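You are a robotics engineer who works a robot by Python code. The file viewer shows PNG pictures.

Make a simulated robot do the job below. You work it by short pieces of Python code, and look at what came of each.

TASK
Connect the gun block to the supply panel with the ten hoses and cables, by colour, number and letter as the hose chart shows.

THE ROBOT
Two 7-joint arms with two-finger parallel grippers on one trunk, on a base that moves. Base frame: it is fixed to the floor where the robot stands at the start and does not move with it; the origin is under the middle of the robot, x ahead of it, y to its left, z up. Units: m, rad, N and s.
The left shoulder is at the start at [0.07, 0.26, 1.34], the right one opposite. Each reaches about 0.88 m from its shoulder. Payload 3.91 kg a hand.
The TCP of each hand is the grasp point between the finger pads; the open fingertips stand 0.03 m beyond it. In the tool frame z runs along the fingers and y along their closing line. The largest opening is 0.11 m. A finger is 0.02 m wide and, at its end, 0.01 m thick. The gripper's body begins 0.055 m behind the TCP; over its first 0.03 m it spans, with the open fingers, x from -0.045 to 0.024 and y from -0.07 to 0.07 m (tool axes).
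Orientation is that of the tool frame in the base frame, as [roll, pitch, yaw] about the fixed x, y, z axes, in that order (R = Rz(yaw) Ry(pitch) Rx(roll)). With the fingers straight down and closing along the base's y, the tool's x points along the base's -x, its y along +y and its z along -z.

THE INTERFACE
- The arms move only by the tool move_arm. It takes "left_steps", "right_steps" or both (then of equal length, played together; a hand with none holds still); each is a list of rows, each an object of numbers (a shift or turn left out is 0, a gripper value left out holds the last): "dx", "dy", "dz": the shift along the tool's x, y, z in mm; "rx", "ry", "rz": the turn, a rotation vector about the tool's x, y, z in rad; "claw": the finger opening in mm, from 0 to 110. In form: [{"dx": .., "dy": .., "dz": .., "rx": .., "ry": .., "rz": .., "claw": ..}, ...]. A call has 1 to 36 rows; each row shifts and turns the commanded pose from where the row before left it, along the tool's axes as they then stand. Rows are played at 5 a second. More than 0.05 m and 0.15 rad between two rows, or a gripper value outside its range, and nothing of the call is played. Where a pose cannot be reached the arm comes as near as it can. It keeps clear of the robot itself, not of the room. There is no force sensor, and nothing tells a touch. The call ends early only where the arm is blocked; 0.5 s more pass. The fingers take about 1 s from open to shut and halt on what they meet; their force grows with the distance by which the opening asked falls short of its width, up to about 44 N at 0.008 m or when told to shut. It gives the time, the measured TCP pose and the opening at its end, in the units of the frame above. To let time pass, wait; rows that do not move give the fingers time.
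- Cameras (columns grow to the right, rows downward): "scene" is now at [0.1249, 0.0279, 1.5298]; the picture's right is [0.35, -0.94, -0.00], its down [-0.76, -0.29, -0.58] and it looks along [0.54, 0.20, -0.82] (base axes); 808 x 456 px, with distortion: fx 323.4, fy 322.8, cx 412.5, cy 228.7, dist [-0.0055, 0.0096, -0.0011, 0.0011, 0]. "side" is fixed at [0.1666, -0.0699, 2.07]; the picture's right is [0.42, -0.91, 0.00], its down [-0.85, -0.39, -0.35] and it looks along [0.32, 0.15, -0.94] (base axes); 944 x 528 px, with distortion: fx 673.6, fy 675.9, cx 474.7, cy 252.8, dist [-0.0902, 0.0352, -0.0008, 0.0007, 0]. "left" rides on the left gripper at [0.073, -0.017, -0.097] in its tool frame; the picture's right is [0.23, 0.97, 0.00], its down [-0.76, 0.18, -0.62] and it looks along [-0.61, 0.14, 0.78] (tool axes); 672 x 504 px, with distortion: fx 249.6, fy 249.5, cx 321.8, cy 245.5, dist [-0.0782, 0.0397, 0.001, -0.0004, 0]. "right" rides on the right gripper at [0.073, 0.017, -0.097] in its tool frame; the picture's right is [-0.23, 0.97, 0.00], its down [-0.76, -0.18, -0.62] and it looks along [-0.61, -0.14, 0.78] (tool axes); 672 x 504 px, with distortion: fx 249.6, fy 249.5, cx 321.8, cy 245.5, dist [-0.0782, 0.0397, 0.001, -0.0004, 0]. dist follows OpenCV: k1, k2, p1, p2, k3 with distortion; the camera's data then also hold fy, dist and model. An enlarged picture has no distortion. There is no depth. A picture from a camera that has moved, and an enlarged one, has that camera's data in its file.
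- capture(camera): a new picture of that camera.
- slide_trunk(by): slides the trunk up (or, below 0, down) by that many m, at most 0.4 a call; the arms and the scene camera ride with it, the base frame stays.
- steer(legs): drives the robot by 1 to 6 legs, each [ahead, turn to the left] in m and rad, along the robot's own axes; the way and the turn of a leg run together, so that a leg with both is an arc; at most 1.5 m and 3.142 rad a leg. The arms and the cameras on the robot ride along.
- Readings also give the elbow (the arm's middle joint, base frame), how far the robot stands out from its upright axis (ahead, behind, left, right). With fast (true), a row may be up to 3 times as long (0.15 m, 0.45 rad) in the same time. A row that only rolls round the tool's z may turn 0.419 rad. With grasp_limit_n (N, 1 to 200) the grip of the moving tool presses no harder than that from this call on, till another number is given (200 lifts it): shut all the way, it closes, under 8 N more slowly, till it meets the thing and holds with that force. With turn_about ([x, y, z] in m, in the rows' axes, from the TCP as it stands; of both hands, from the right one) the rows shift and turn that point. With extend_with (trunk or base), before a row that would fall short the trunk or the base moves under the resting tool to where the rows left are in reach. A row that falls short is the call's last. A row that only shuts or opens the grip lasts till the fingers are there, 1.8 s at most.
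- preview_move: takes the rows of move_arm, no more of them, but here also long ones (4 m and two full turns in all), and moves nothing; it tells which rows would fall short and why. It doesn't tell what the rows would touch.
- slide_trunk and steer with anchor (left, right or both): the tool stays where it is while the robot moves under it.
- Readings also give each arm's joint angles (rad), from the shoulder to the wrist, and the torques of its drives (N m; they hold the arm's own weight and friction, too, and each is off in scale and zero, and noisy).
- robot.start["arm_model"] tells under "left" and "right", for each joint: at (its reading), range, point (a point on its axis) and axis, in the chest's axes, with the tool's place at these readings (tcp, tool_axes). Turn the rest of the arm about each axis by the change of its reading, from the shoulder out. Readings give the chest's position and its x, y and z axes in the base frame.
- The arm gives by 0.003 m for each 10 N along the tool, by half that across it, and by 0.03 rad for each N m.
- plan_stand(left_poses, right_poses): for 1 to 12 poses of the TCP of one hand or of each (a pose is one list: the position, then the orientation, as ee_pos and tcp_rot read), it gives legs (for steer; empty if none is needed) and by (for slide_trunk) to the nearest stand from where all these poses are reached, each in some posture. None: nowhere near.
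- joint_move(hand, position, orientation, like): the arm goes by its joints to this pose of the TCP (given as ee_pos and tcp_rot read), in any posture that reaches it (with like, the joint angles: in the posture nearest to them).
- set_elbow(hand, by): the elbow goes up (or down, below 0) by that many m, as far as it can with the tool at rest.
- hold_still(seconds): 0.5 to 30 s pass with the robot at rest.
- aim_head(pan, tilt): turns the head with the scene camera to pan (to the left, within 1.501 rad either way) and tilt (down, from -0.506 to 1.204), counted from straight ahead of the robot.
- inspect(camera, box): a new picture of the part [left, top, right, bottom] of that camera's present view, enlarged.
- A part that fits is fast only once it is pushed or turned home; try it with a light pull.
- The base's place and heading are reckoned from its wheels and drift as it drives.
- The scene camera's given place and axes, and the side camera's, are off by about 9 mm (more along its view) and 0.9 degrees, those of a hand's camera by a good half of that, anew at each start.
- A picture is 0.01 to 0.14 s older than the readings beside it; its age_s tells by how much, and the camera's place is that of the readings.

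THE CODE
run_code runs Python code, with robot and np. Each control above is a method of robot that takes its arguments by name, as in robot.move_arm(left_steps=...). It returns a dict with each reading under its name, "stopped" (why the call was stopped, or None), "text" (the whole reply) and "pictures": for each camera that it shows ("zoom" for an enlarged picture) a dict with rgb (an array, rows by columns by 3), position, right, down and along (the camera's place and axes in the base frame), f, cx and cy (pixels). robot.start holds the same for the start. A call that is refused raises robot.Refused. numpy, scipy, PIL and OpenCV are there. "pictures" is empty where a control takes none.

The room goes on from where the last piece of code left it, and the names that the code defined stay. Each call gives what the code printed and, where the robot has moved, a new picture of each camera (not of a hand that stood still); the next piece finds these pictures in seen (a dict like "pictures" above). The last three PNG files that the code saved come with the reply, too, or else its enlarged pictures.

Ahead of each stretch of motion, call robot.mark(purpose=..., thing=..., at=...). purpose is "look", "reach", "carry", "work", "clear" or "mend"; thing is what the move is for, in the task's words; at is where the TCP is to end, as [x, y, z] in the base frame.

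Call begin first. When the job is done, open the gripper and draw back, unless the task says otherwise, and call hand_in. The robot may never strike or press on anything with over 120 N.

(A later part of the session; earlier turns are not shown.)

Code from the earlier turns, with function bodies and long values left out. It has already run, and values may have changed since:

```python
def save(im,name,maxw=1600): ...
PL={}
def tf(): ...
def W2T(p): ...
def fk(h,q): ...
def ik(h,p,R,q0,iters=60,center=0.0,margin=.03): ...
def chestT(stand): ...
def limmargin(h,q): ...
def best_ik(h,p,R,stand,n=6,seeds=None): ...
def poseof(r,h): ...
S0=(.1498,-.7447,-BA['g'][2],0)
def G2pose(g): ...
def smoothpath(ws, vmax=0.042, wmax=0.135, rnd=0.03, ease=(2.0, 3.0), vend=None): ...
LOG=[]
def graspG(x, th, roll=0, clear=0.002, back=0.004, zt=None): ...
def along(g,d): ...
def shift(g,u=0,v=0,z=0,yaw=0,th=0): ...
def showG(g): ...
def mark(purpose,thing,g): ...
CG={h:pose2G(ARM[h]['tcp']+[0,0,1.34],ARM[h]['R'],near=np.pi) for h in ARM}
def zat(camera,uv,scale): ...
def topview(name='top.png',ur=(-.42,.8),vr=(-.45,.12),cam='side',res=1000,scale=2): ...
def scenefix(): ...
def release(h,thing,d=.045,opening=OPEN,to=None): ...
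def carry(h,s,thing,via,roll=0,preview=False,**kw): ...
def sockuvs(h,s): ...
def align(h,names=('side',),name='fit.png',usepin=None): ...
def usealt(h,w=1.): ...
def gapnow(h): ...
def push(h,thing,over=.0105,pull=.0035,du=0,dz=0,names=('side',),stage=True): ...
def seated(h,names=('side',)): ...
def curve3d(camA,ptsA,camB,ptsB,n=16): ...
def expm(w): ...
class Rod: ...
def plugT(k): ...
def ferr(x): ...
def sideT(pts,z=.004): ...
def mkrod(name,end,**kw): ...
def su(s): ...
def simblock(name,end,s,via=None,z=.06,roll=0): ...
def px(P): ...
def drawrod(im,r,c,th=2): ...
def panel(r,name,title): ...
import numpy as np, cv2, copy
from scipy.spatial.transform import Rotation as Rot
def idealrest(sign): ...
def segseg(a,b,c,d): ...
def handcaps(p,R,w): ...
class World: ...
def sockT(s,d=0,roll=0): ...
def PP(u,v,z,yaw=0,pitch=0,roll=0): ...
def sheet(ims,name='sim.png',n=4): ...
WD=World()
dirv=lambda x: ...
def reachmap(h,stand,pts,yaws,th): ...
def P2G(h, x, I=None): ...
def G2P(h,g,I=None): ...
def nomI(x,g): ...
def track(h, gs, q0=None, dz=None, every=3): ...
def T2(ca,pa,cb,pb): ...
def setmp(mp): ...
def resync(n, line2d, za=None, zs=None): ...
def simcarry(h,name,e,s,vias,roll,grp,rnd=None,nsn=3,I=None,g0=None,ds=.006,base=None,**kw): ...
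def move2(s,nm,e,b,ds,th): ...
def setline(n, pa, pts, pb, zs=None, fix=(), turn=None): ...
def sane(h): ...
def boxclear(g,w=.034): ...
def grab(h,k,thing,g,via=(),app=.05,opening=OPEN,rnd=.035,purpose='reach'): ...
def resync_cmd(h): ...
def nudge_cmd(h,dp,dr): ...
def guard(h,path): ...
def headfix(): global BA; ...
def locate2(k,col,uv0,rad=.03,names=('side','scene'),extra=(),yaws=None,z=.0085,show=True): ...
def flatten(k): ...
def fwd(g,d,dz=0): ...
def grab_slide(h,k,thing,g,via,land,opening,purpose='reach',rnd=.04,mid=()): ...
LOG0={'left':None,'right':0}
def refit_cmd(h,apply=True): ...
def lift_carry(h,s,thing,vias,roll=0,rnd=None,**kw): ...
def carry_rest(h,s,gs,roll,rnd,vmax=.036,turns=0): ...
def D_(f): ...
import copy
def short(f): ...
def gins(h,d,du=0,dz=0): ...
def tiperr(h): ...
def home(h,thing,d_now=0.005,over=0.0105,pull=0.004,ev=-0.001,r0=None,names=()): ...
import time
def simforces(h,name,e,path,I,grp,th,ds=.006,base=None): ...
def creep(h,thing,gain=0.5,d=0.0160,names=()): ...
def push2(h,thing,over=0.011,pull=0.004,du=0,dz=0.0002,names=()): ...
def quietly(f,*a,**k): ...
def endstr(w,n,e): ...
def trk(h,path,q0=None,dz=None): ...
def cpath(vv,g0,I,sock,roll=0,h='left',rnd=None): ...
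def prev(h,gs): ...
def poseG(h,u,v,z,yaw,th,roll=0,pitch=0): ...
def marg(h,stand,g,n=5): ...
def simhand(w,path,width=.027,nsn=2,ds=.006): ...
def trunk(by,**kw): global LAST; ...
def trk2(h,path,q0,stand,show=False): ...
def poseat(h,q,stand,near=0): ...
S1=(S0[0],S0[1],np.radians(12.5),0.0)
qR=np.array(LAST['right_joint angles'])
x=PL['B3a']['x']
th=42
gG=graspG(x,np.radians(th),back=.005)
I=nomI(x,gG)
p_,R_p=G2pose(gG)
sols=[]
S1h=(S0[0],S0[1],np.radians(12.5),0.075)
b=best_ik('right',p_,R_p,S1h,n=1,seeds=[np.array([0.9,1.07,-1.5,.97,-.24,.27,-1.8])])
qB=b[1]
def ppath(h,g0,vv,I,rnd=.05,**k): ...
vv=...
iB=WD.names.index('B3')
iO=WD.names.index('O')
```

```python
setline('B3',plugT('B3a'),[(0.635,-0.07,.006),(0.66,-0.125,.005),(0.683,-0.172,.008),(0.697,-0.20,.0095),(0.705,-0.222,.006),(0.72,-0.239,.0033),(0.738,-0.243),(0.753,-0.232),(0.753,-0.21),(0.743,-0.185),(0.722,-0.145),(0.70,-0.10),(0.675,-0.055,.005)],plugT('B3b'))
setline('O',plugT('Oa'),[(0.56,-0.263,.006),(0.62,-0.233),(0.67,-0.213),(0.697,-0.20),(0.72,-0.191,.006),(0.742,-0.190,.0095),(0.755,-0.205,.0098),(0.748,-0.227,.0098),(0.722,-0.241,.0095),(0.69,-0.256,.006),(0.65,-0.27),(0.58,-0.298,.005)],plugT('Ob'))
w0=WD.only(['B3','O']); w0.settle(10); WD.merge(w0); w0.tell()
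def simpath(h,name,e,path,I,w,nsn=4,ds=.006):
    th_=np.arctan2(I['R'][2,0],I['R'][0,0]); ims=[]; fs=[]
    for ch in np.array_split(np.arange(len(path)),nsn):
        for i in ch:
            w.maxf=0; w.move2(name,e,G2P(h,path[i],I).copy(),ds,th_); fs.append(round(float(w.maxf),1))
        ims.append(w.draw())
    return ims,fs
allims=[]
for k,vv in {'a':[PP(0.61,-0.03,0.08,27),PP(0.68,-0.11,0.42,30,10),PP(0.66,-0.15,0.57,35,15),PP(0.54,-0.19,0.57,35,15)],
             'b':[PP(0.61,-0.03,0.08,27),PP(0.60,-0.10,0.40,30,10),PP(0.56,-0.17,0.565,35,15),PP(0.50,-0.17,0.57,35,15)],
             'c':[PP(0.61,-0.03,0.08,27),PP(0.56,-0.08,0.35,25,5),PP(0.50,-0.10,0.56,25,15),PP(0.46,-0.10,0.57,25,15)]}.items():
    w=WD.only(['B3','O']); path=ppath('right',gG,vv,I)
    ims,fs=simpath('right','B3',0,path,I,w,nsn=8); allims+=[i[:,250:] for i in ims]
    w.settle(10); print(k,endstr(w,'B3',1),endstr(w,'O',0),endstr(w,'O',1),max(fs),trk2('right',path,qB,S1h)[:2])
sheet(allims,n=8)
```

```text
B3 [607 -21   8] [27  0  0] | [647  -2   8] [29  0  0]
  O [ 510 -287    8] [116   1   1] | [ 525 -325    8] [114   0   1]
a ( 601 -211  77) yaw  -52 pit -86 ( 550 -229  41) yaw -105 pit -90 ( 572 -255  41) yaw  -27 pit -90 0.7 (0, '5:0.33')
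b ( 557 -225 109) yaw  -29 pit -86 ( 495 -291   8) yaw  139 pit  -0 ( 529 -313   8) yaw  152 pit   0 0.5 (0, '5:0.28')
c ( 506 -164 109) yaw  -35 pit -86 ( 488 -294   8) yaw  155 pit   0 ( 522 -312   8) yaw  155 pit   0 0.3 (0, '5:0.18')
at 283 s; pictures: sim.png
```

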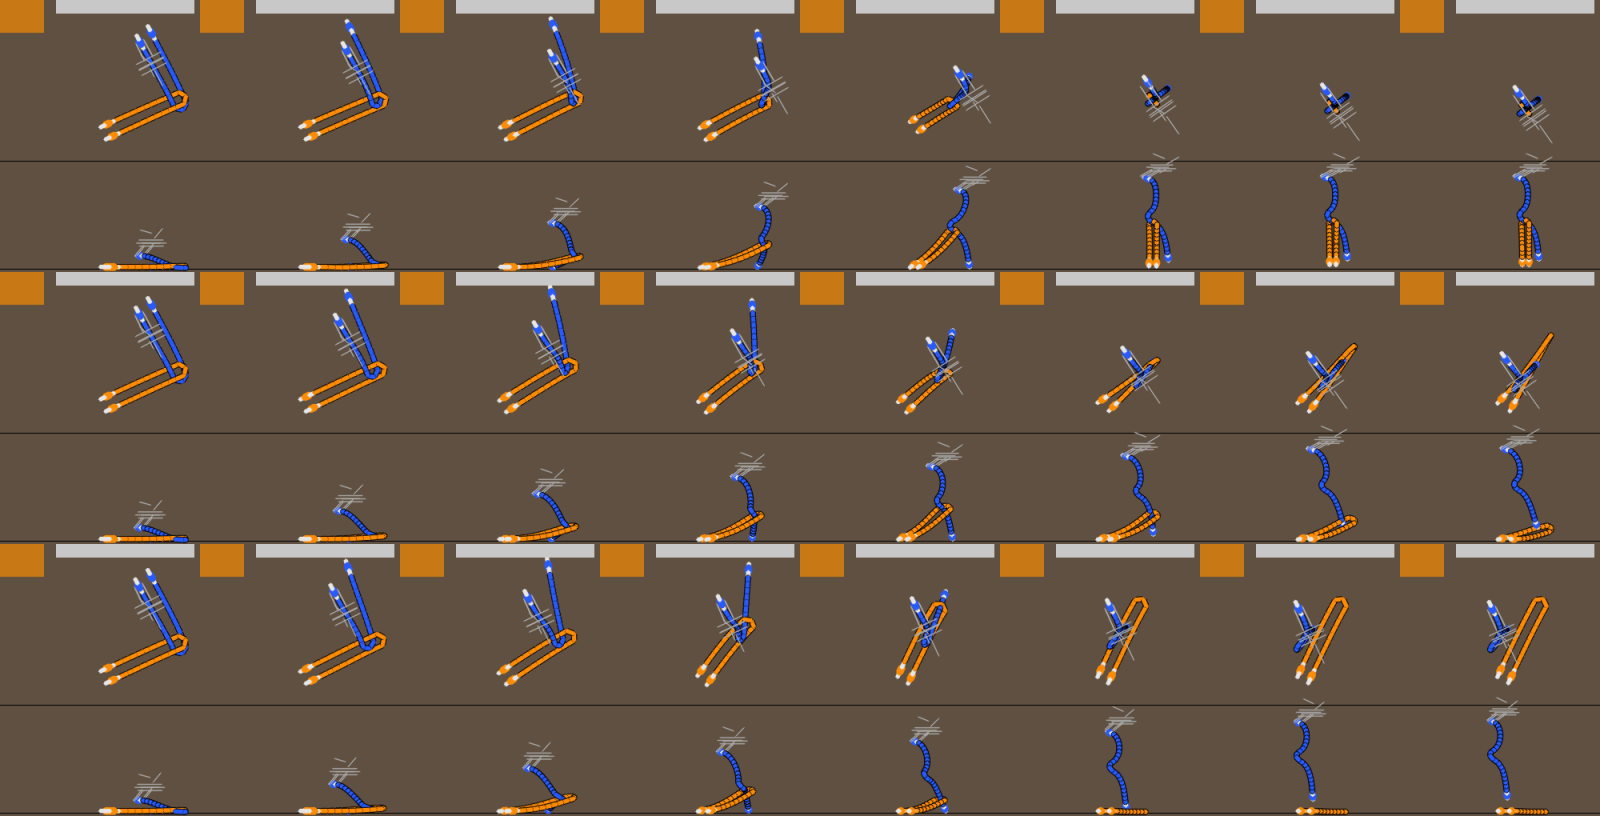

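```python
def maxz(w,n):
    X=w.pts(w.x,w.R)[0]; return float(X[w.names.index(n)][:,2].max())
def runB3(vv,nsn=6):
    w=WD.only(['B3','O']); path=ppath('right',gG,vv,I); th_=np.radians(th); mz=0; ims=[]
    for i,g in enumerate(path):
        w.move2('B3',0,G2P('right',g,I).copy(),.007,th_); mz=max(mz,maxz(w,'O'))
        if nsn and (i+1)%int(np.ceil(len(path)/nsn))==0: ims.append(w.draw()[:,250:])
    w.settle(15); ims.append(w.draw()[:,250:])
    return w,mz,ims,path
t=time.time(); R3S=[]
rng2=np.random.default_rng(3)
while time.time()-t<140:
    a=(rng2.uniform(.52,.64),rng2.uniform(-.24,-.10),rng2.uniform(.10,.25),rng2.uniform(30,80),0)
    b=(rng2.uniform(.42,.56),rng2.uniform(-.30,-.16),rng2.uniform(.25,.42),rng2.uniform(40,100),8)
    c=(b[0]+rng2.uniform(-.04,.04),b[1]+rng2.uniform(-.0,.06),.56,rng2.uniform(40,80),15)
    vv=[PP(0.61,-0.03,0.07,27),PP(*a),PP(*b),PP(*c)]
    bad,m,q=trk2('right',ppath('right',gG,vv,I),qB,S1h)
    if bad or float(m[2:])<.08: continue
    w,mz,ims,path=runB3(vv,0); R3S.append((a,b,c,m,mz,w))
    print(len(R3S)-1,np.round(a,2),np.round(b,2),np.round(c,2),m,'Oz %.0f/%.0f'%(mz*1000,maxz(w,'O')*1000),endstr(w,'O',0)[:26],endstr(w,'O',1)[:26])
```

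```text
0 [ 0.53 -0.21  0.22 59.11  0.  ] [ 0.43 -0.24  0.33 49.58  8.  ] [ 0.45 -0.23  0.56 55.65 15.  ] 4:0.18 Oz 223/42 ( 453 -305   8) yaw  140 p ( 501 -333   8) yaw  157 p
1 [ 0.58 -0.18  0.19 66.89  0.  ] [ 0.55 -0.26  0.36 81.77  8.  ] [ 0.54 -0.26  0.56 78.94 15.  ] 5:0.10 Oz 289/297 ( 571 -273  40) yaw   52 p ( 602 -293  34) yaw   45 p
2 [ 0.56 -0.2   0.23 59.26  0.  ] [ 0.49 -0.19  0.26 82.42  8.  ] [ 0.48 -0.19  0.56 66.42 15.  ] 5:0.23 Oz 196/16 ( 480 -291   8) yaw  150 p ( 512 -316   8) yaw  149 p
3 [ 0.57 -0.13  0.23 35.12  0.  ] [ 0.54 -0.24  0.33 48.78  8.  ] [ 0.55 -0.23  0.56 74.85 15.  ] 4:0.43 Oz 281/293 ( 591 -239  37) yaw   35 p ( 616 -264  30) yaw   26 p
4 [ 0.55 -0.16  0.16 60.65  0.  ] [ 0.45 -0.27  0.38 85.13  8.  ] [ 0.45 -0.22  0.56 48.23 15.  ] 4:0.29 Oz 223/42 ( 457 -306   8) yaw  146 p ( 511 -330   8) yaw  165 p
5 [ 0.62 -0.22  0.24 61.18  0.  ] [ 0.5  -0.16  0.38 87.4   8.  ] [ 0.47 -0.14  0.56 43.4  15.  ] 5:0.17 Oz 279/284 ( 474 -246  28) yaw  168 p ( 514 -252  28) yaw  174 p
6 [ 0.54 -0.21  0.23 36.34  0.  ] [ 0.46 -0.23  0.39 97.91  8.  ] [ 0.48 -0.22  0.56 61.8  15.  ] 5:0.16 Oz 179/42 ( 472 -301   8) yaw  144 p ( 519 -325   8) yaw  159 p
7 [ 0.6  -0.23  0.2  48.41  0.  ] [ 0.5  -0.21  0.36 71.38  8.  ] [ 0.51 -0.19  0.56 59.81 15.  ] 5:0.32 Oz 282/291 ( 529 -226  33) yaw   68 p ( 563 -235  29) yaw   71 p
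8 [ 0.54 -0.17  0.18 68.71  0.  ] [ 0.48 -0.3   0.34 52.31  8.  ] [ 0.49 -0.27  0.56 55.22 15.  ] 4:0.15 Oz 292/300 ( 514 -305  45) yaw   52 p ( 543 -328  37) yaw   48 p
9 [ 0.62 -0.14  0.22 71.01  0.  ] [ 0.46 -0.23  0.31 55.7   8.  ] [ 0.46 -0.21  0.56 64.75 15.  ] 4:0.32 Oz 279/281 ( 470 -278  28) yaw  131 p ( 501 -312  27) yaw  144 p
10 [ 0.59 -0.23  0.17 49.49  0.  ] [ 0.52 -0.29  0.28 70.76  8.  ] [ 0.51 -0.25  0.56 53.31 15.  ] 4:0.37 Oz 290/299 ( 527 -282  44) yaw   72 p ( 559 -299  36) yaw   82 p
11 [ 0.54 -0.11  0.14 37.35  0.  ] [ 0.46 -0.25  0.29 72.18  8.  ] [ 0.49 -0.24  0.56 56.61 15.  ] 4:0.36 Oz 184/42 ( 474 -307   8) yaw  137 p ( 517 -336   8) yaw  152 p
12 [ 0.6  -0.12  0.25 37.18  0.  ] [ 0.5  -0.18  0.26 75.3   8.  ] [ 0.47 -0.13  0.56 77.51 15.  ] 5:0.11 Oz 177/16 ( 483 -292   8) yaw  158 p ( 516 -311   8) yaw  156 p
13 [ 0.58 -0.24  0.11 50.79  0.  ] [ 0.54 -0.27  0.36 64.32  8.  ] [ 0.52 -0.22  0.56 52.33 15.  ] 4:0.44 Oz 289/298 ( 535 -259  42) yaw   58 p ( 568 -276  35) yaw   51 p
14 [ 0.56 -0.13  0.17 69.2   0.  ] [ 0.49 -0.28  0.33 92.37  8.  ] [ 0.5  -0.22  0.56 40.05 15.  ] 4:0.29 Oz 288/292 ( 501 -267  36) yaw   86 p ( 537 -265  29) yaw   78 p
15 [ 0.56 -0.13  0.2  58.05  0.  ] [ 0.51 -0.18  0.37 72.83  8.  ] [ 0.52 -0.14  0.56 52.96 15.  ] 5:0.25 Oz 180/16 ( 488 -290   8) yaw  146 p ( 519 -314   8) yaw  145 p
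16 [ 0.6  -0.15  0.22 54.01  0.  ] [ 0.42 -0.22  0.4  78.4   8.  ] [ 0.44 -0.2   0.56 54.26 15.  ] 4:0.38 Oz 220/42 ( 454 -312   8) yaw  161 p ( 504 -320   8) yaw  178 p
17 [ 0.61 -0.23  0.23 73.81  0.  ] [ 0.55 -0.28  0.27 93.64  8.  ] [ 0.55 -0.26  0.56 55.29 15.  ] 7:0.23 Oz 287/297 ( 566 -296  41) yaw   65 p ( 596 -316  34) yaw   75 p
18 [ 0.6  -0.22  0.17 63.    0.  ] [ 0.52 -0.3   0.39 66.05  8.  ] [ 0.52 -0.26  0.56 51.21 15.  ] 4:0.33 Oz 291/300 ( 531 -298  44) yaw   49 p ( 562 -318  36) yaw   40 p
19 [ 0.63 -0.21  0.18 38.4   0.  ] [ 0.51 -0.17  0.4  48.08  8.  ] [ 0.52 -0.12  0.56 48.01 15.  ] 5:0.20 Oz 235/42 ( 475 -285   8) yaw  142 p ( 512 -307   8) yaw  155 p
20 [ 0.57 -0.14  0.21 52.56  0.  ] [ 0.51 -0.21  0.31 79.12  8.  ] [ 0.52 -0.16  0.56 60.47 15.  ] 5:0.17 Oz 243/16 ( 482 -288   8) yaw  144 p ( 516 -313   8) yaw  145 p
21 [ 0.59 -0.21  0.18 76.33  0.  ] [ 0.55 -0.3   0.36 59.61  8.  ] [ 0.52 -0.29  0.56 71.8  15.  ] 4:0.39 Oz 288/300 ( 550 -306  45) yaw   46 p ( 577 -331  36) yaw   43 p
22 [ 0.53 -0.18  0.15 53.08  0.  ] [ 0.48 -0.17  0.27 96.64  8.  ] [ 0.44 -0.11  0.56 53.32 15.  ] 7:0.28 Oz 97/16 ( 485 -288   8) yaw  158 p ( 521 -305   8) yaw  158 p
23 [ 0.57 -0.21  0.13 62.55  0.  ] [ 0.43 -0.27  0.3  55.51  8.  ] [ 0.45 -0.23  0.56 76.16 15.  ] 4:0.21 Oz 197/42 ( 455 -302   8) yaw  136 p ( 496 -332   8) yaw  151 p
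24 [ 0.53 -0.23  0.21 54.78  0.  ] [ 0.48 -0.21  0.38 44.19  8.  ] [ 0.52 -0.15  0.56 56.67 15.  ] 5:0.17 Oz 196/42 ( 465 -299   8) yaw  136 p ( 509 -330   8) yaw  151 p
25 [ 0.58 -0.2   0.19 40.26  0.  ] [ 0.49 -0.17  0.34 89.63  8.  ] [ 0.47 -0.12  0.56 44.93 15.  ] 5:0.29 Oz 178/16 ( 477 -292   8) yaw  158 p ( 511 -308   8) yaw  157 p
26 [ 0.55 -0.14  0.15 35.95  0.  ] [ 0.43 -0.19  0.25 43.38  8.  ] [ 0.47 -0.14  0.56 54.82 15.  ] 5:0.27 Oz 66/16 ( 469 -299   8) yaw  149 p ( 522 -328   8) yaw  155 p
27 [ 0.54 -0.12  0.22 63.43  0.  ] [ 0.49 -0.23  0.42 71.34  8.  ] [ 0.46 -0.22  0.56 63.82 15.  ] 5:0.35 Oz 208/42 ( 473 -303   8) yaw  143 p ( 517 -327   8) yaw  159 p
28 [ 0.61 -0.15  0.21 44.71  0.  ] [ 0.47 -0.26  0.31 56.    8.  ] [ 0.5  -0.25  0.56 48.32 15.  ] 4:0.22 Oz 289/299 ( 508 -295  44) yaw   67 p ( 544 -304  36) yaw   52 p
29 [ 0.61 -0.18  0.15 78.72  0.  ] [ 0.55 -0.27  0.28 69.54  8.  ] [ 0.55 -0.25  0.56 63.66 15.  ] 5:0.43 Oz 286/295 ( 578 -272  38) yaw   40 p ( 607 -294  33) yaw   27 p
30 [ 0.57 -0.21  0.11 39.09  0.  ] [ 0.54 -0.25  0.32 55.86  8.  ] [ 0.56 -0.21  0.56 55.35 15.  ] 4:0.46 Oz 280/289 ( 584 -238  30) yaw   98 p ( 586 -277  29) yaw  116 p
31 [ 0.58 -0.18  0.19 59.68  0.  ] [ 0.5  -0.17  0.41 43.08  8.  ] [ 0.49 -0.17  0.56 54.99 15.  ] 5:0.30 Oz 238/54 ( 471 -295  10) yaw  141 p ( 511 -315   8) yaw  152 p
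32 [ 0.62 -0.14  0.19 34.32  0.  ] [ 0.53 -0.21  0.3  87.12  8.  ] [ 0.5  -0.2   0.56 71.56 15.  ] 5:0.10 Oz 285/294 ( 523 -229  37) yaw   72 p ( 559 -234  32) yaw   61 p
33 [ 0.53 -0.22  0.18 65.51  0.  ] [ 0.5  -0.29  0.3  82.37  8.  ] [ 0.49 -0.28  0.56 40.09 15.  ] 4:0.12 Oz 295/300 ( 494 -324  45) yaw   70 p ( 526 -342  37) yaw   80 p
34 [ 0.55 -0.11  0.11 57.66  0.  ] [ 0.55 -0.2   0.3  78.92  8.  ] [ 0.52 -0.17  0.56 50.53 15.  ] 5:0.31 Oz 195/16 ( 493 -286   8) yaw  135 p ( 519 -317   8) yaw  135 p
at 283 s; pictures: none, as the robot has not moved
```

```python
xO=PL['Ob']['x']
def solsfor(h,g,stand,n=16):
    p,R=G2pose(g); S=[]
    for i in range(n):
        b=best_ik(h,p,R,stand,n=1)
        if b and not any(np.abs(b[1]-s[1]).max()<.4 for s in S): S.append(b)
    return sorted(S,key=lambda s:-s[0])
vvO=[PP(0.52,-0.315,0.07,112),PP(0.49,-0.20,0.15,85),PP(0.44,-0.10,0.25,55),PP(0.44,-0.09,0.55,40,15),PP(0.36,-0.12,0.22,10,0,15),PP(0.29,-0.085,0.06,0,0,22)]
for thO in (28,34,40):
    gO=graspG(xO,np.radians(thO),back=.005); IO=nomI(xO,gO)
    for s in solsfor('right',gO,S1h):
        print(thO,'%.2f'%s[0],s[1].round(2),s[2].round(2),trk2('right',cpath(vvO,gO,IO,'K',22,'right'),s[1],S1h)[:2])
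```

```text
28 0.14 [ 1.24  0.4   2.43  1.32  1.25  0.08 -2.03] [ 0.38 -0.43 -0.13] (0, '3:0.11')
28 0.10 [ 0.35  1.09 -0.83  1.35 -1.17  0.13  2.91] [ 0.16 -0.59 -0.17] (24, '7:0.03')
28 0.03 [ 1.19  1.13 -2.27  1.47 -0.44  0.41 -2.97] [ 0.23 -0.59 -0.09] (0, '7:0.03')
34 0.19 [ 0.42  1.07 -0.9   1.21 -1.21  0.28  2.81] [ 0.17 -0.58 -0.18] (27, '7:0.03')
34 0.03 [ 1.18  1.1  -2.31  1.38 -0.38  0.58 -2.97] [ 0.24 -0.59 -0.09] (0, '7:0.03')
40 0.26 [ 0.55  1.05 -1.12  1.07 -1.19  0.49  2.74] [ 0.19 -0.57 -0.17] (29, '7:0.03')
40 0.03 [ 1.13  1.07 -2.31  1.27 -0.32  0.76 -2.97] [ 0.24 -0.58 -0.1 ] (0, '7:0.03')
at 283 s; pictures: none, as the robot has not moved
```

```python
thO=34; gO=graspG(xO,np.radians(thO),back=.005); IO=nomI(xO,gO); qO=np.array([1.18,1.1,-2.31,1.38,-0.38,0.58,-2.97])
def runO(vv,nsn=0,grp=('O','B3')):
    w=WD.only(list(grp)); path=ppath('right',gO,vv,IO); th_=np.radians(thO); mz=0; ims=[]
    for i,g in enumerate(path):
        w.move2('O',1,G2P('right',g,IO).copy(),.007,th_); mz=max(mz,maxz(w,'B3'))
        if nsn and (i+1)%int(np.ceil(len(path)/nsn))==0: ims.append(w.draw()[:,200:])
    w.settle(15); ims.append(w.draw()[:,200:])
    return w,mz,ims,path
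t=time.time(); ROS=[]
while time.time()-t<140:
    a=(rng2.uniform(.42,.56),rng2.uniform(-.27,-.12),rng2.uniform(.10,.25),rng2.uniform(60,100),0)
    b=(rng2.uniform(.36,.54),rng2.uniform(-.14,-.02),rng2.uniform(.22,.42),rng2.uniform(20,70),5)
    c=(b[0]+rng2.uniform(-.04,.02),b[1]+rng2.uniform(-.03,.03),.55,rng2.uniform(20,50),15)
    vv=[PP(0.52,-0.315,0.07,112),PP(*a),PP(*b),PP(*c)]
    bad,m,q=trk2('right',ppath('right',gO,vv,IO)[3:],qO,S1h)
    if bad or float(m[2:])<.04: continue
    w,mz,ims,path=runO(vv); ROS.append((a,b,c,m,mz,w))
    print(len(ROS)-1,np.round(a[:4],2),np.round(b[:4],2),np.round(c[:4],2),m,'Bz %.0f/%.0f'%(mz*1000,maxz(w,'B3')*1000),endstr(w,'B3',0)[:24],endstr(w,'B3',1)[:24])
```

```text
0 [ 0.54 -0.14  0.21 75.02] [ 0.5  -0.02  0.29 46.26] [ 0.47 -0.05  0.55 41.6 ] 7:0.17 Bz 157/16 ( 590   12   8) yaw  -24 ( 631   -5   8) yaw  -25
1 [ 0.43 -0.18  0.12 86.76] [ 0.5  -0.03  0.3  39.47] [ 0.48 -0.01  0.55 43.63] 7:0.24 Bz 170/42 ( 608   36   8) yaw  -39 ( 647   -8   8) yaw  -56
2 [ 0.44 -0.22  0.11 69.4 ] [ 0.49 -0.03  0.42 23.41] [ 0.48 -0.01  0.55 35.14] 7:0.30 Bz 116/16 ( 599    8   8) yaw  -38 ( 636  -20   8) yaw  -40
3 [ 0.47 -0.15  0.23 65.84] [ 0.45 -0.12  0.26 46.53] [ 0.43 -0.1   0.55 30.96] 5:0.21 Bz 116/16 ( 593    4   8) yaw  -39 ( 627  -22   8) yaw  -39
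4 [ 0.45 -0.18  0.14 62.66] [ 0.54 -0.12  0.25 44.03] [ 0.5  -0.1   0.55 22.26] 5:0.11 Bz 239/42 ( 587  -31   8) yaw  -26 ( 621  -54   8) yaw  -37
5 [ 0.43 -0.13  0.18 97.15] [ 0.52 -0.05  0.23 52.19] [ 0.49 -0.08  0.55 45.33] 7:0.14 Bz 168/100 ( 600   25  10) yaw  -23 ( 646  -12   8) yaw  -37
6 [ 0.46 -0.16  0.18 91.36] [ 0.48 -0.02  0.31 62.66] [ 0.48 -0.02  0.55 35.19] 7:0.16 Bz 136/16 ( 595   24   8) yaw  -31 ( 636   -1   8) yaw  -34
7 [ 0.48 -0.17  0.13 77.57] [ 0.48 -0.1   0.26 25.32] [ 0.48 -0.08  0.55 45.02] 5:0.22 Bz 178/16 ( 593    1   8) yaw  -31 ( 629  -19   8) yaw  -31
8 [ 0.52 -0.18  0.11 95.23] [ 0.45 -0.06  0.24 57.29] [ 0.41 -0.03  0.55 41.32] 7:0.15 Bz 55/16 ( 593   14   8) yaw  -33 ( 632  -10   8) yaw  -35
9 [ 0.49 -0.17  0.13 79.96] [ 0.38 -0.11  0.28 28.26] [ 0.36 -0.13  0.55 20.77] 5:0.15 Bz 135/16 ( 585    1   8) yaw  -48 ( 614  -30   8) yaw  -49
10 [ 0.47 -0.12  0.21 77.11] [ 0.4  -0.13  0.3  52.67] [ 0.41 -0.13  0.55 45.56] 7:0.18 Bz 113/16 ( 591   11   8) yaw  -39 ( 624  -15   8) yaw  -40
11 [ 0.53 -0.14  0.15 78.68] [ 0.39 -0.07  0.23 43.48] [ 0.36 -0.07  0.55 25.44] 7:0.19 Bz 78/16 ( 590   16   8) yaw  -40 ( 626  -13   8) yaw  -42
12 [ 0.42 -0.21  0.16 81.64] [ 0.38 -0.08  0.28 24.07] [ 0.37 -0.07  0.55 29.08] 7:0.23 Bz 124/16 ( 593   11   8) yaw  -53 ( 621  -25   8) yaw  -55
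13 [ 0.52 -0.15  0.1  68.62] [ 0.41 -0.07  0.32 48.4 ] [ 0.38 -0.08  0.55 24.82] 5:0.21 Bz 94/16 ( 590    6   8) yaw  -42 ( 621  -20   8) yaw  -42
14 [ 0.52 -0.17  0.15 95.05] [ 0.38 -0.14  0.29 53.42] [ 0.4  -0.14  0.55 24.09] 7:0.13 Bz 94/16 ( 588    3   8) yaw  -40 ( 619  -21   8) yaw  -40
15 [ 0.5  -0.27  0.22 72.9 ] [ 0.38 -0.12  0.39 65.32] [ 0.35 -0.09  0.55 45.81] 7:0.21 Bz 187/16 ( 588   -4   8) yaw  -50 ( 614  -33   8) yaw  -50
16 [ 0.47 -0.26  0.12 77.46] [ 0.4  -0.12  0.27 63.88] [ 0.36 -0.09  0.55 33.48] 5:0.26 Bz 121/16 ( 596   12   8) yaw  -48 ( 627  -22   8) yaw  -50
17 [ 0.52 -0.19  0.24 67.25] [ 0.41 -0.08  0.32 36.55] [ 0.38 -0.1   0.55 35.07] 7:0.20 Bz 144/16 ( 594    4   8) yaw  -42 ( 625  -23   8) yaw  -42
18 [ 0.54 -0.14  0.16 99.18] [ 0.53 -0.1   0.24 61.79] [ 0.55 -0.09  0.55 48.93] 7:0.09 Bz 136/16 ( 593   -4   8) yaw  -16 ( 634  -15   8) yaw  -17
19 [ 0.49 -0.19  0.11 74.8 ] [ 0.53 -0.13  0.25 21.65] [ 0.52 -0.12  0.55 35.98] 5:0.13 Bz 186/16 ( 591   -8   8) yaw  -20 ( 635  -22   8) yaw  -21
20 [ 0.54 -0.17  0.2  84.11] [ 0.45 -0.13  0.24 52.2 ] [ 0.42 -0.14  0.55 39.42] 7:0.14 Bz 115/16 ( 590    3   8) yaw  -37 ( 623  -20   8) yaw  -37
21 [ 0.5  -0.23  0.14 65.62] [ 0.48 -0.05  0.25 33.54] [ 0.45 -0.05  0.55 28.88] 7:0.25 Bz 123/16 ( 595   13   8) yaw  -37 ( 630  -13   8) yaw  -38
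22 [ 0.54 -0.23  0.2  85.44] [ 0.53 -0.05  0.41 49.21] [ 0.49 -0.06  0.55 42.22] 7:0.15 Bz 155/16 ( 595    5   8) yaw  -22 ( 635  -10   8) yaw  -23
23 [ 0.47 -0.17  0.12 85.86] [ 0.43 -0.03  0.23 38.03] [ 0.44 -0.03  0.55 33.87] 7:0.23 Bz 78/16 ( 590   19   8) yaw  -38 ( 633  -16   8) yaw  -43
24 [ 0.47 -0.26  0.15 95.07] [ 0.5  -0.1   0.35 59.7 ] [ 0.51 -0.13  0.55 24.92] 5:0.12 Bz 139/16 ( 596    2   8) yaw  -26 ( 637  -17   8) yaw  -28
25 [ 0.55 -0.23  0.22 85.21] [ 0.52 -0.13  0.41 63.8 ] [ 0.49 -0.12  0.55 20.18] 5:0.12 Bz 185/16 ( 593   -8   8) yaw  -20 ( 631  -20   8) yaw  -20
26 [ 0.54 -0.21  0.21 91.8 ] [ 0.36 -0.03  0.24 27.74] [ 0.35 -0.05  0.55 39.44] 7:0.12 Bz 107/16 ( 593   26   8) yaw  -55 ( 620   -9   8) yaw  -56
27 [ 0.45 -0.18  0.21 98.55] [ 0.43 -0.11  0.34 52.57] [ 0.45 -0.1   0.55 33.15] 7:0.13 Bz 118/16 ( 593   11   8) yaw  -37 ( 629  -14   8) yaw  -38
28 [ 0.46 -0.16  0.2  62.87] [ 0.41 -0.12  0.32 39.06] [ 0.38 -0.12  0.55 39.78] 7:0.24 Bz 120/16 ( 592    4   8) yaw  -44 ( 623  -25   8) yaw  -45
29 [ 0.47 -0.14  0.12 62.3 ] [ 0.49 -0.07  0.37 66.74] [ 0.48 -0.05  0.55 39.44] 7:0.28 Bz 163/102 ( 605   32  11) yaw  -31 ( 645  -10   8) yaw  -45
30 [ 0.49 -0.19  0.25 73.83] [ 0.44 -0.08  0.35 23.05] [ 0.44 -0.11  0.55 31.38] 7:0.18 Bz 130/16 ( 595   -1   8) yaw  -39 ( 627  -25   8) yaw  -39
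31 [ 0.48 -0.19  0.19 84.14] [ 0.36 -0.1   0.37 40.86] [ 0.37 -0.1   0.55 37.08] 7:0.18 Bz 126/16 ( 591    7   8) yaw  -47 ( 620  -22   8) yaw  -47
32 [ 0.51 -0.12  0.1  64.75] [ 0.38 -0.12  0.22 69.39] [ 0.34 -0.12  0.55 46.46] 7:0.25 Bz 76/16 ( 586    8   8) yaw  -43 ( 627  -32   8) yaw  -49
33 [ 0.49 -0.23  0.14 76.88] [ 0.42 -0.08  0.3  24.07] [ 0.43 -0.06  0.55 36.88] 7:0.26 Bz 116/16 ( 594    5   8) yaw  -47 ( 624  -25   8) yaw  -47
34 [ 0.43 -0.13  0.15 75.26] [ 0.41 -0.03  0.36 35.05] [ 0.39 -0.03  0.55 31.42] 7:0.22 Bz 109/16 ( 593   14   8) yaw  -46 ( 626  -20   8) yaw  -48
35 [ 0.51 -0.13  0.11 93.92] [ 0.51 -0.11  0.42 63.8 ] [ 0.52 -0.14  0.55 33.42] 7:0.14 Bz 124/96 ( 597   -1  10) yaw  -11 ( 641  -23   8) yaw  -22
36 [ 0.53 -0.19  0.11 90.55] [ 0.43 -0.11  0.29 25.18] [ 0.42 -0.14  0.55 49.95] 7:0.18 Bz 117/16 ( 590   -2   8) yaw  -40 ( 621  -27   8) yaw  -40
at 283 s; pictures: none, as the robot has not moved
```

```python
allims=[]
for i in (8,11,23):
    a,b,c=ROS[i][:3]
    w,mz,ims,path=runO([PP(0.52,-0.315,0.07,112),PP(*a),PP(*b),PP(*c)],nsn=8,grp=('O','B3','Y')); allims+=(ims+[ims[-1]]*8)[:8]
sheet(allims,n=8)
```

```text
at 283 s; pictures: sim.png
```

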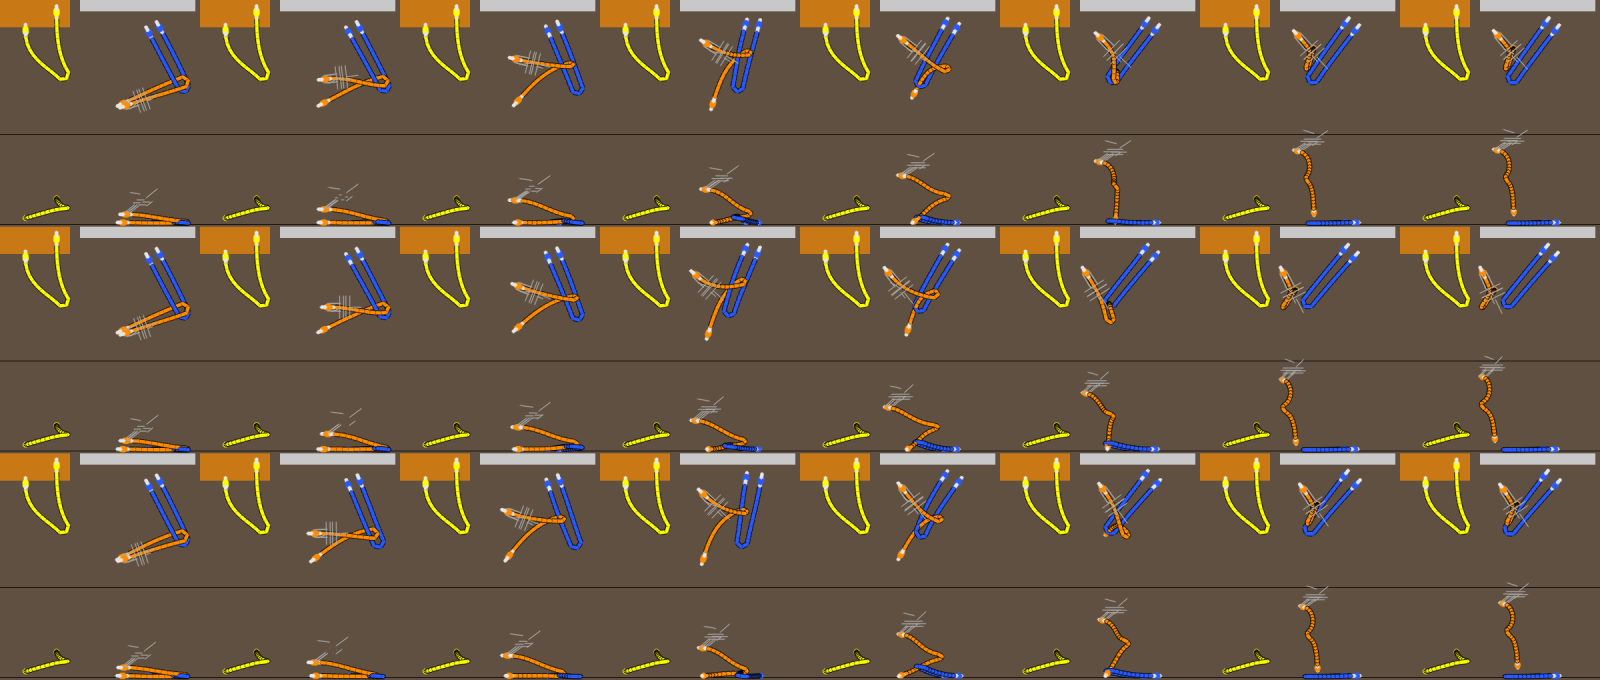

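```python
vvO=[PP(0.52,-0.315,0.07,112),PP(0.52,-0.18,0.11,92),PP(0.45,-0.06,0.24,57),PP(0.42,-0.04,0.55,40,15)]
wTop,mz,ims,pathO=runO(vvO,grp=('O','B3','Y')); gTop=pathO[-1]
b_,m_,qTop=trk2('right',pathO,qO,S1h); print(b_,m_,qTop.round(2),endstr(wTop,'O',0))
# reach of the right hand in the same posture family
qK=trk2('right',cpath([PP(0.36,-0.12,0.22,10,0,15),PP(0.29,-0.085,0.06,0,0,22)],gTop,IO,'K',22,'right'),qTop,S1h); print(qK)
gK=P2G('right',sockT('K',.04,np.radians(22)),IO)
print('yaw        ',[-130,-110,-90,-70,-40,0,40,80])
for u,v in ((0.42,-0.08),(0.42,-0.18),(0.42,-0.3),(0.55,-0.18),(0.55,-0.3)):
    o=[]
    for yw in (-130,-110,-90,-70,-40,0,40,80):
        g=poseG('right',u,v,.008,yw,36)
        b,m,q=trk2('right',smoothpath([gK,shift(along(g,-.05),z=.03),g],rnd=.04),qK[2],S1h); o.append('--' if b else m)
    print(u,v,o)
```

```text
0 7:0.03 [ 2.    1.16 -1.52  1.67 -1.13  0.15 -1.42] ( 480  -90  90) yaw  -18 pit -86
(0, '5:0.35', array([ 0.95473796,  0.63759385, -1.56552274,  1.27888828, -0.31014489, -0.43298216, -0.98704195]))
yaw         [-130, -110, -90, -70, -40, 0, 40, 80]
0.42 -0.08 ['--', '--', '6:0.26', '5:0.19', '5:0.20', '4:0.85', '3:0.90', '7:0.59']
0.42 -0.18 ['--', '--', '--', '6:0.05', '5:0.17', '4:0.55', '4:0.71', '7:0.57']
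0.42 -0.3 ['--', '--', '--', '--', '5:0.19', '4:0.32', '4:0.44', '7:0.53']
0.55 -0.18 ['--', '6:0.03', '6:0.07', '5:0.04', '5:0.35', '4:0.63', '4:0.85', '7:0.43']
0.55 -0.3 ['--', '--', '--', '6:0.15', '5:0.15', '4:0.39', '4:0.60', '7:0.41']
at 283 s; pictures: none, as the robot has not moved
```

```python
t=time.time(); RD=[]
while time.time()-t<150:
    d=(rng2.uniform(.33,.47),rng2.uniform(-.12,-.02),rng2.uniform(.42,.53),rng2.uniform(0,60),10)
    e=(rng2.uniform(.33,.46),rng2.uniform(-.16,-.05),rng2.uniform(.12,.25),rng2.uniform(-5,45),0,10)
    vv=[PP(*d),PP(*e),PP(0.295,-0.08,0.06,0,0,24)]
    path=cpath(vv,gTop,IO,'K',24,'right')
    bad,m,q=trk2('right',path,qTop,S1h)
    if bad or float(m[2:])<.08: continue
    w=copy.deepcopy(wTop); ims,fs=simpath('right','O',1,path,IO,w,nsn=1,ds=.008); w.settle(10); RD.append((d,e,m,w))
    print(len(RD)-1,np.round(d[:4],2),np.round(e[:4],2),m,endstr(w,'O',0),'f %.1f'%max(fs))
```

```text
0 [ 0.35 -0.09  0.45 27.57] [ 0.37 -0.06  0.14 44.85] 5:0.35 ( 384  -30   8) yaw  -15 pit   0 f 0.3
1 [ 0.38 -0.02  0.46  4.83] [ 0.44 -0.14  0.22 39.02] 5:0.28 ( 427  -79   8) yaw  -37 pit   0 f 0.3
2 [ 0.36 -0.09  0.48 52.14] [ 0.44 -0.11  0.19 35.17] 5:0.35 ( 417  -63   8) yaw  -31 pit   0 f 0.3
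3 [ 0.35 -0.03  0.52 14.03] [ 0.41 -0.08  0.2  -1.39] 5:0.26 ( 393  -59   8) yaw  -27 pit   0 f 0.3
4 [ 0.34 -0.1   0.43 29.08] [ 0.43 -0.1   0.24 19.52] 5:0.35 ( 435  -72   8) yaw  -36 pit   0 f 0.3
5 [ 0.39 -0.11  0.52 40.35] [ 0.46 -0.06  0.13 25.17] 5:0.31 ( 387  -52   8) yaw  -23 pit   0 f 0.3
6 [ 0.4  -0.04  0.42 39.55] [ 0.41 -0.12  0.14 29.29] 5:0.35 ( 461  -73   8) yaw  -40 pit   0 f 0.3
7 [ 0.34 -0.09  0.42 18.44] [ 0.36 -0.09  0.21 30.4 ] 5:0.34 ( 431  -68   8) yaw  -35 pit   0 f 0.3
8 [ 0.39 -0.04  0.49 32.06] [ 0.43 -0.05  0.18 43.09] 5:0.35 ( 396  -34   8) yaw  -19 pit   0 f 0.3
9 [ 0.42 -0.08  0.47 39.32] [ 0.37 -0.06  0.17 26.25] 5:0.35 ( 479  -57   8) yaw  -39 pit   0 f 0.3
10 [ 0.45 -0.04  0.49 42.84] [ 0.43 -0.1   0.18 39.93] 5:0.35 ( 489  -55   8) yaw  -40 pit   0 f 0.3
11 [ 0.35 -0.11  0.45 14.08] [ 0.46 -0.1   0.23 22.62] 5:0.24 ( 398  -63   8) yaw  -29 pit   0 f 0.3
12 [ 0.36 -0.03  0.52  7.43] [ 0.43 -0.1   0.14 11.87] 5:0.21 ( 389  -68   8) yaw  -30 pit   0 f 0.3
13 [ 0.43 -0.1   0.49 31.98] [ 0.4  -0.14  0.23 22.02] 5:0.32 ( 479 -124   8) yaw  -56 pit   0 f 0.3
14 [ 0.43 -0.06  0.46 44.21] [ 0.38 -0.06  0.18  4.73] 5:0.35 ( 481  -87   8) yaw  -46 pit   0 f 0.3
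15 [ 0.4  -0.08  0.52 18.48] [ 0.45 -0.16  0.14  9.73] 5:0.21 ( 439 -110   8) yaw  -48 pit   0 f 0.3
16 [ 0.43 -0.06  0.47 24.82] [ 0.44 -0.14  0.22 13.66] 5:0.35 ( 476 -111   8) yaw  -52 pit   0 f 0.3
17 [ 0.43 -0.04  0.47 11.68] [ 0.36 -0.13  0.13 16.36] 5:0.31 ( 459 -108   8) yaw  -49 pit   0 f 0.3
18 [ 0.42 -0.08  0.53 56.37] [ 0.43 -0.07  0.16 32.91] 5:0.32 ( 462  -41   8) yaw  -32 pit   0 f 0.3
19 [ 0.34 -0.12  0.43 19.03] [ 0.42 -0.16  0.17 24.8 ] 4:0.28 ( 420  -97   8) yaw  -43 pit   0 f 0.3
20 [ 0.45 -0.06  0.45  5.18] [ 0.4  -0.07  0.23 25.98] 5:0.26 ( 477  -79   8) yaw  -44 pit   0 f 0.3
21 [ 0.36 -0.11  0.43 16.19] [ 0.4  -0.14  0.2  10.72] 5:0.29 ( 439 -107   8) yaw  -47 pit   0 f 0.3
22 [ 0.44 -0.07  0.5  15.4 ] [ 0.4  -0.06  0.12 41.65] 5:0.25 ( 435  -27   8) yaw  -24 pit   0 f 0.3
23 [ 0.41 -0.02  0.45 29.37] [ 0.42 -0.09  0.2  38.23] 5:0.35 ( 457  -58   8) yaw  -35 pit   0 f 0.3
24 [ 0.35 -0.05  0.47 54.76] [ 0.45 -0.11  0.17 40.03] 5:0.35 ( 431  -66   8) yaw  -34 pit   0 f 0.3
25 [ 0.46 -0.04  0.52 56.88] [ 0.39 -0.12  0.13 16.93] 5:0.31 ( 506  -95   8) yaw  -51 pit   0 f 0.3
26 [ 0.36 -0.05  0.49 56.18] [ 0.42 -0.13  0.17 20.03] 5:0.35 ( 443  -90   8) yaw  -42 pit   0 f 0.3
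27 [ 0.41 -0.03  0.49 19.56] [ 0.37 -0.1   0.13 17.92] 5:0.33 ( 452  -73   8) yaw  -39 pit   0 f 0.3
28 [ 0.46 -0.03  0.48 32.69] [ 0.37 -0.1   0.18 27.45] 5:0.35 ( 491  -87   8) yaw  -47 pit   0 f 0.3
29 [ 0.46 -0.04  0.44 10.34] [ 0.42 -0.05  0.2  36.9 ] 5:0.35 ( 471  -35   8) yaw  -32 pit   0 f 0.3
30 [ 0.37 -0.1   0.53 52.64] [ 0.39 -0.07  0.2  34.03] 5:0.34 ( 411  -46   8) yaw  -25 pit   0 f 0.3
31 [ 0.41 -0.05  0.52 25.82] [ 0.43 -0.05  0.13  7.62] 5:0.29 ( 462  -40   8) yaw  -32 pit   0 f 0.3
32 [ 0.38 -0.06  0.47 56.55] [ 0.35 -0.13  0.13  3.88] 5:0.35 ( 452 -109   8) yaw  -49 pit   0 f 0.3
at 283 s; pictures: none, as the robot has not moved
```

```python
S1h=(S0[0],S0[1],np.radians(13.5),0.075)
for thO,dy in ((34,0),(34,-5),(30,-5),(38,-5)):
    gO=graspG(xO,np.radians(thO),back=.005); gO[3]+=np.radians(dy)
    pre=shift(along(gO,-.09),z=.05); pre[3]-=np.radians(8)
    p,R=G2pose(pre); b=best_ik('right',p,R,S1h,n=1,seeds=[qO])
    b2=trk2('right',smoothpath([pre,along(gO,-.04),gO],rnd=.03),b[1],S1h)
    print(thO,dy,'%.2f'%b[0],b[1].round(2),b2[:2],b2[2].round(2))
for t_ in np.linspace(0,1,9):
    q=qR+(b[1]-qR)*t_; t,Rf,P=fk('right',q); pc,Rc=chestT(S1h); print((W2T(pc+Rc@t)*1000).round(),'elbow',(W2T(pc+Rc@P[3])*1000).round(),'z-axis',(tf()[1].T@Rc@Rf[:,2]).round(2))
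```

```text
34 0 0.03 [ 1.72  1.37 -2.51  1.56 -0.68  0.62 -2.97] (0, '7:0.03') [ 1.17  1.12 -2.31  1.39 -0.36  0.58 -2.97]
34 -5 0.03 [ 1.26  1.46 -1.93  1.58 -0.81  0.55 -2.97] (0, '7:0.03') [ 1.05  1.18 -2.12  1.4  -0.43  0.54 -2.96]
30 -5 0.08 [ 1.28  1.48 -1.9   1.66 -0.84  0.44 -2.93] (0, '7:0.03') [ 1.04  1.2  -2.06  1.46 -0.48  0.42 -2.96]
38 -5 0.03 [ 1.44  1.42 -2.21  1.5  -0.71  0.69 -2.97] (0, '7:0.03') [ 1.05  1.15 -2.16  1.34 -0.37  0.66 -2.95]
Traceback (most recent call last):
  File "code176", line 10, in <module>
    q=qR+(b[1]-qR)*t_; t,Rf,P=fk('right',q); pc,Rc=chestT(S1h); print((W2T(pc+Rc@t)*1000).round(),'elbow',(W2T(pc+Rc@P[3])*1000).round(),'z-axis',(tf()[1].T@Rc@Rf[:,2]).round(2))
                       ^^^^^^
ValueError: too many values to unpack (expected 3)
at 283 s; pictures: none, as the robot has not moved
```

```python
for hd in (10,13.5):
  for dz in (.075,0):
    st=(S0[0],S0[1],np.radians(hd),dz); o=[]
    for thO,dy in ((34,-8),(30,-5),(30,-8),(26,-5),(26,-8),(26,-11)):
        gO=graspG(xO,np.radians(thO),back=.005); gO[3]+=np.radians(dy)
        p,R=G2pose(gO); pc,Rc=chestT(st); q=qO.copy()
        for i in range(6): q,e,P=ik('right',(p-pc)@Rc,Rc.T@R,q,iters=40,center=.08)
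        m=limmargin('right',q); o.append('%d:%.2f(q3 %.1f)'%(m.argmin()+1,m.min(),q[2]))
    print(hd,dz,o)
print(len(fk('right',qR)))
```

```text
10 0.075 ['7:0.06(q3 -2.0)', '7:0.03(q3 -2.1)', '7:0.06(q3 -2.0)', '7:0.03(q3 -2.0)', '7:0.07(q3 -1.9)', '7:0.11(q3 -1.9)']
10 0 ['7:0.05(q3 -1.9)', '7:0.03(q3 -1.9)', '7:0.07(q3 -1.9)', '7:0.06(q3 -1.9)', '7:0.10(q3 -1.8)', '7:0.15(q3 -1.8)']
13.5 0.075 ['7:0.05(q3 -2.0)', '7:0.03(q3 -2.0)', '7:0.06(q3 -1.9)', '7:0.03(q3 -1.9)', '7:0.07(q3 -1.9)', '7:0.11(q3 -1.9)']
13.5 0 ['7:0.04(q3 -1.8)', '7:0.03(q3 -1.9)', '7:0.07(q3 -1.8)', '7:0.05(q3 -1.8)', '7:0.10(q3 -1.8)', '7:0.14(q3 -1.8)']
4
at 283 s; pictures: none, as the robot has not moved
```

```python
thO=32
gO=graspG(xO,np.radians(thO),back=.005); gO[3]+=np.radians(-8)
pre=shift(along(gO,-.09),z=.07); pre[3]-=np.radians(8); print(showG(pre))
p,R=G2pose(pre); pc,Rc=chestT(S1h); q=qO.copy()
for i in range(6): q,e,P=ik('right',(p-pc)@Rc,Rc.T@R,q,iters=40,center=.08)
qPre=q; print(q.round(2),e,limmargin('right',q).round(2))
for t_ in np.linspace(0,1,9):
    q=qR+(qPre-qR)*t_; f=fk('right',q); t,Rf=f[:2]; print((W2T(pc+Rc@t)*1000).round(),'elbow',(W2T(pc+Rc@np.array(f[2])[3])*1000).round(),'z-axis',(tf()[1].T@Rc@Rf[:,2]).round(2))
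```

```text
(array([ 584.9, -304.6,  178.7]), array([98.4, 32. ,  0. ]))
[ 1.13  1.53 -1.7   1.67 -0.88  0.47 -2.9 ] 1.1551589332133082e-09 [1.83 1.04 0.86 0.84 0.59 1.54 0.1 ]
[ 523. -245.  469.] elbow [ 652. -450.  781.] z-axis [-0.  0. -1.]
[ 575. -256.  453.] elbow [ 684. -486.  763.] z-axis [-0.08  0.02 -1.  ]
[ 614. -270.  425.] elbow [ 712. -515.  735.] z-axis [-0.16  0.03 -0.99]
[ 638. -285.  386.] elbow [ 733. -535.  700.] z-axis [-0.25  0.04 -0.97]
[ 646. -297.  341.] elbow [ 747. -545.  661.] z-axis [-0.34  0.04 -0.94]
[ 640. -305.  294.] elbow [ 755. -544.  623.] z-axis [-0.42  0.03 -0.91]
[ 624. -308.  249.] elbow [ 756. -533.  588.] z-axis [-0.48  0.01 -0.88]
[ 604. -308.  210.] elbow [ 752. -513.  561.] z-axis [-0.52 -0.03 -0.86]
[ 585. -305.  179.] elbow [ 743. -488.  543.] z-axis [-0.52 -0.08 -0.85]
at 283 s; pictures: none, as the robot has not moved
```

```python
release('left','blue hose end in socket 2',d=.12,opening=32)
z=zat('left',(330,150),4); save(z['rgb'],'z.png')
refit_cmd('left')
o0=np.array(LAST['robot x, y, heading']); print(o0)
mark('reach','orange cable: turn the base to bring the right hand to it',pre)
r=robot.steer(legs=[[0,0.603]]); LAST=r; o1=np.array(r['robot x, y, heading']); print(r['stopped'],o1,r['clock'])
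Rz=Rot.from_rotvec([0,0,o1[2]-o0[2]])
for h in ('left','right'):
    g=CG[h].copy(); g[:3]=Rz.apply(g[:3]-[o0[0],o0[1],0])+[o1[0],o1[1],0]; g[3]+=o1[2]-o0[2]; CG[h]=g
    p,R=poseof(r,h); print(h,((p-g[:3])*1000).round(1)); LOG0[h]=len(LOG)
EP=1
robot.mark(purpose='look',thing='turn the head back to the table',at=[float(a) for a in CG['right'][:3]])
r=robot.aim_head(pan=-0.33,tilt=0.955); LAST=r; print(r['text'])
```

```text
cmd offset 13 [-0.2 -0.2 -0.2] [-0.3  0.2  0.1]
[ 0.0019 -0.0002  0.003 ]
None [-0.0023 -0.0015  0.606 ] 286.9
left [ 4.1  1.6 -0.4]
right [ 5.9  1.5 -0.9]
clock: 288.3
left_ee_pos: [0.1121, 0.7848, 1.1593]
left_tcp_rot: [-3.136, -0.601, 0.962]
left_grip_width: 0.0322
left_joint angles: [1.454, 1.353, -1.527, 1.759, -1.042, -0.442, -0.918]
left_joint torques: [12.23, 1.17, 8.64, 1.36, 0.79, -0.23, 0.3]
left_elbow: [-0.2036, 0.6131, 1.4034]
right_ee_pos: [0.6014, -0.1697, 1.3149]
right_tcp_rot: [-3.142, 0.001, -2.541]
right_grip_width: 0.1098
right_joint angles: [-0.312, 2.213, 0.323, 2.04, -1.218, 0.508, 2.339]
right_joint torques: [11.77, 13.77, 5.79, -2.9, 0.03, 0.13, -0.16]
right_elbow: [0.455, -0.363, 1.6286]
trunk travel left (down, up): [-0.924, 0.016]
robot x, y, heading: [-0.0023, -0.0015, 0.604]
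stands out: [0.57, 0.284, 0.689, 0.641]
chest position: [0.0001, 0.0006, 1.4143]
chest axes: [[0.824, 0.5666, -0.0001], [-0.5666, 0.824, -0.0001], [0.0001, 0.0001, 1.0]]
head pan, tilt: [-0.328, 0.955]
at 288 s; pictures: scene, right, left, side, z.png
```

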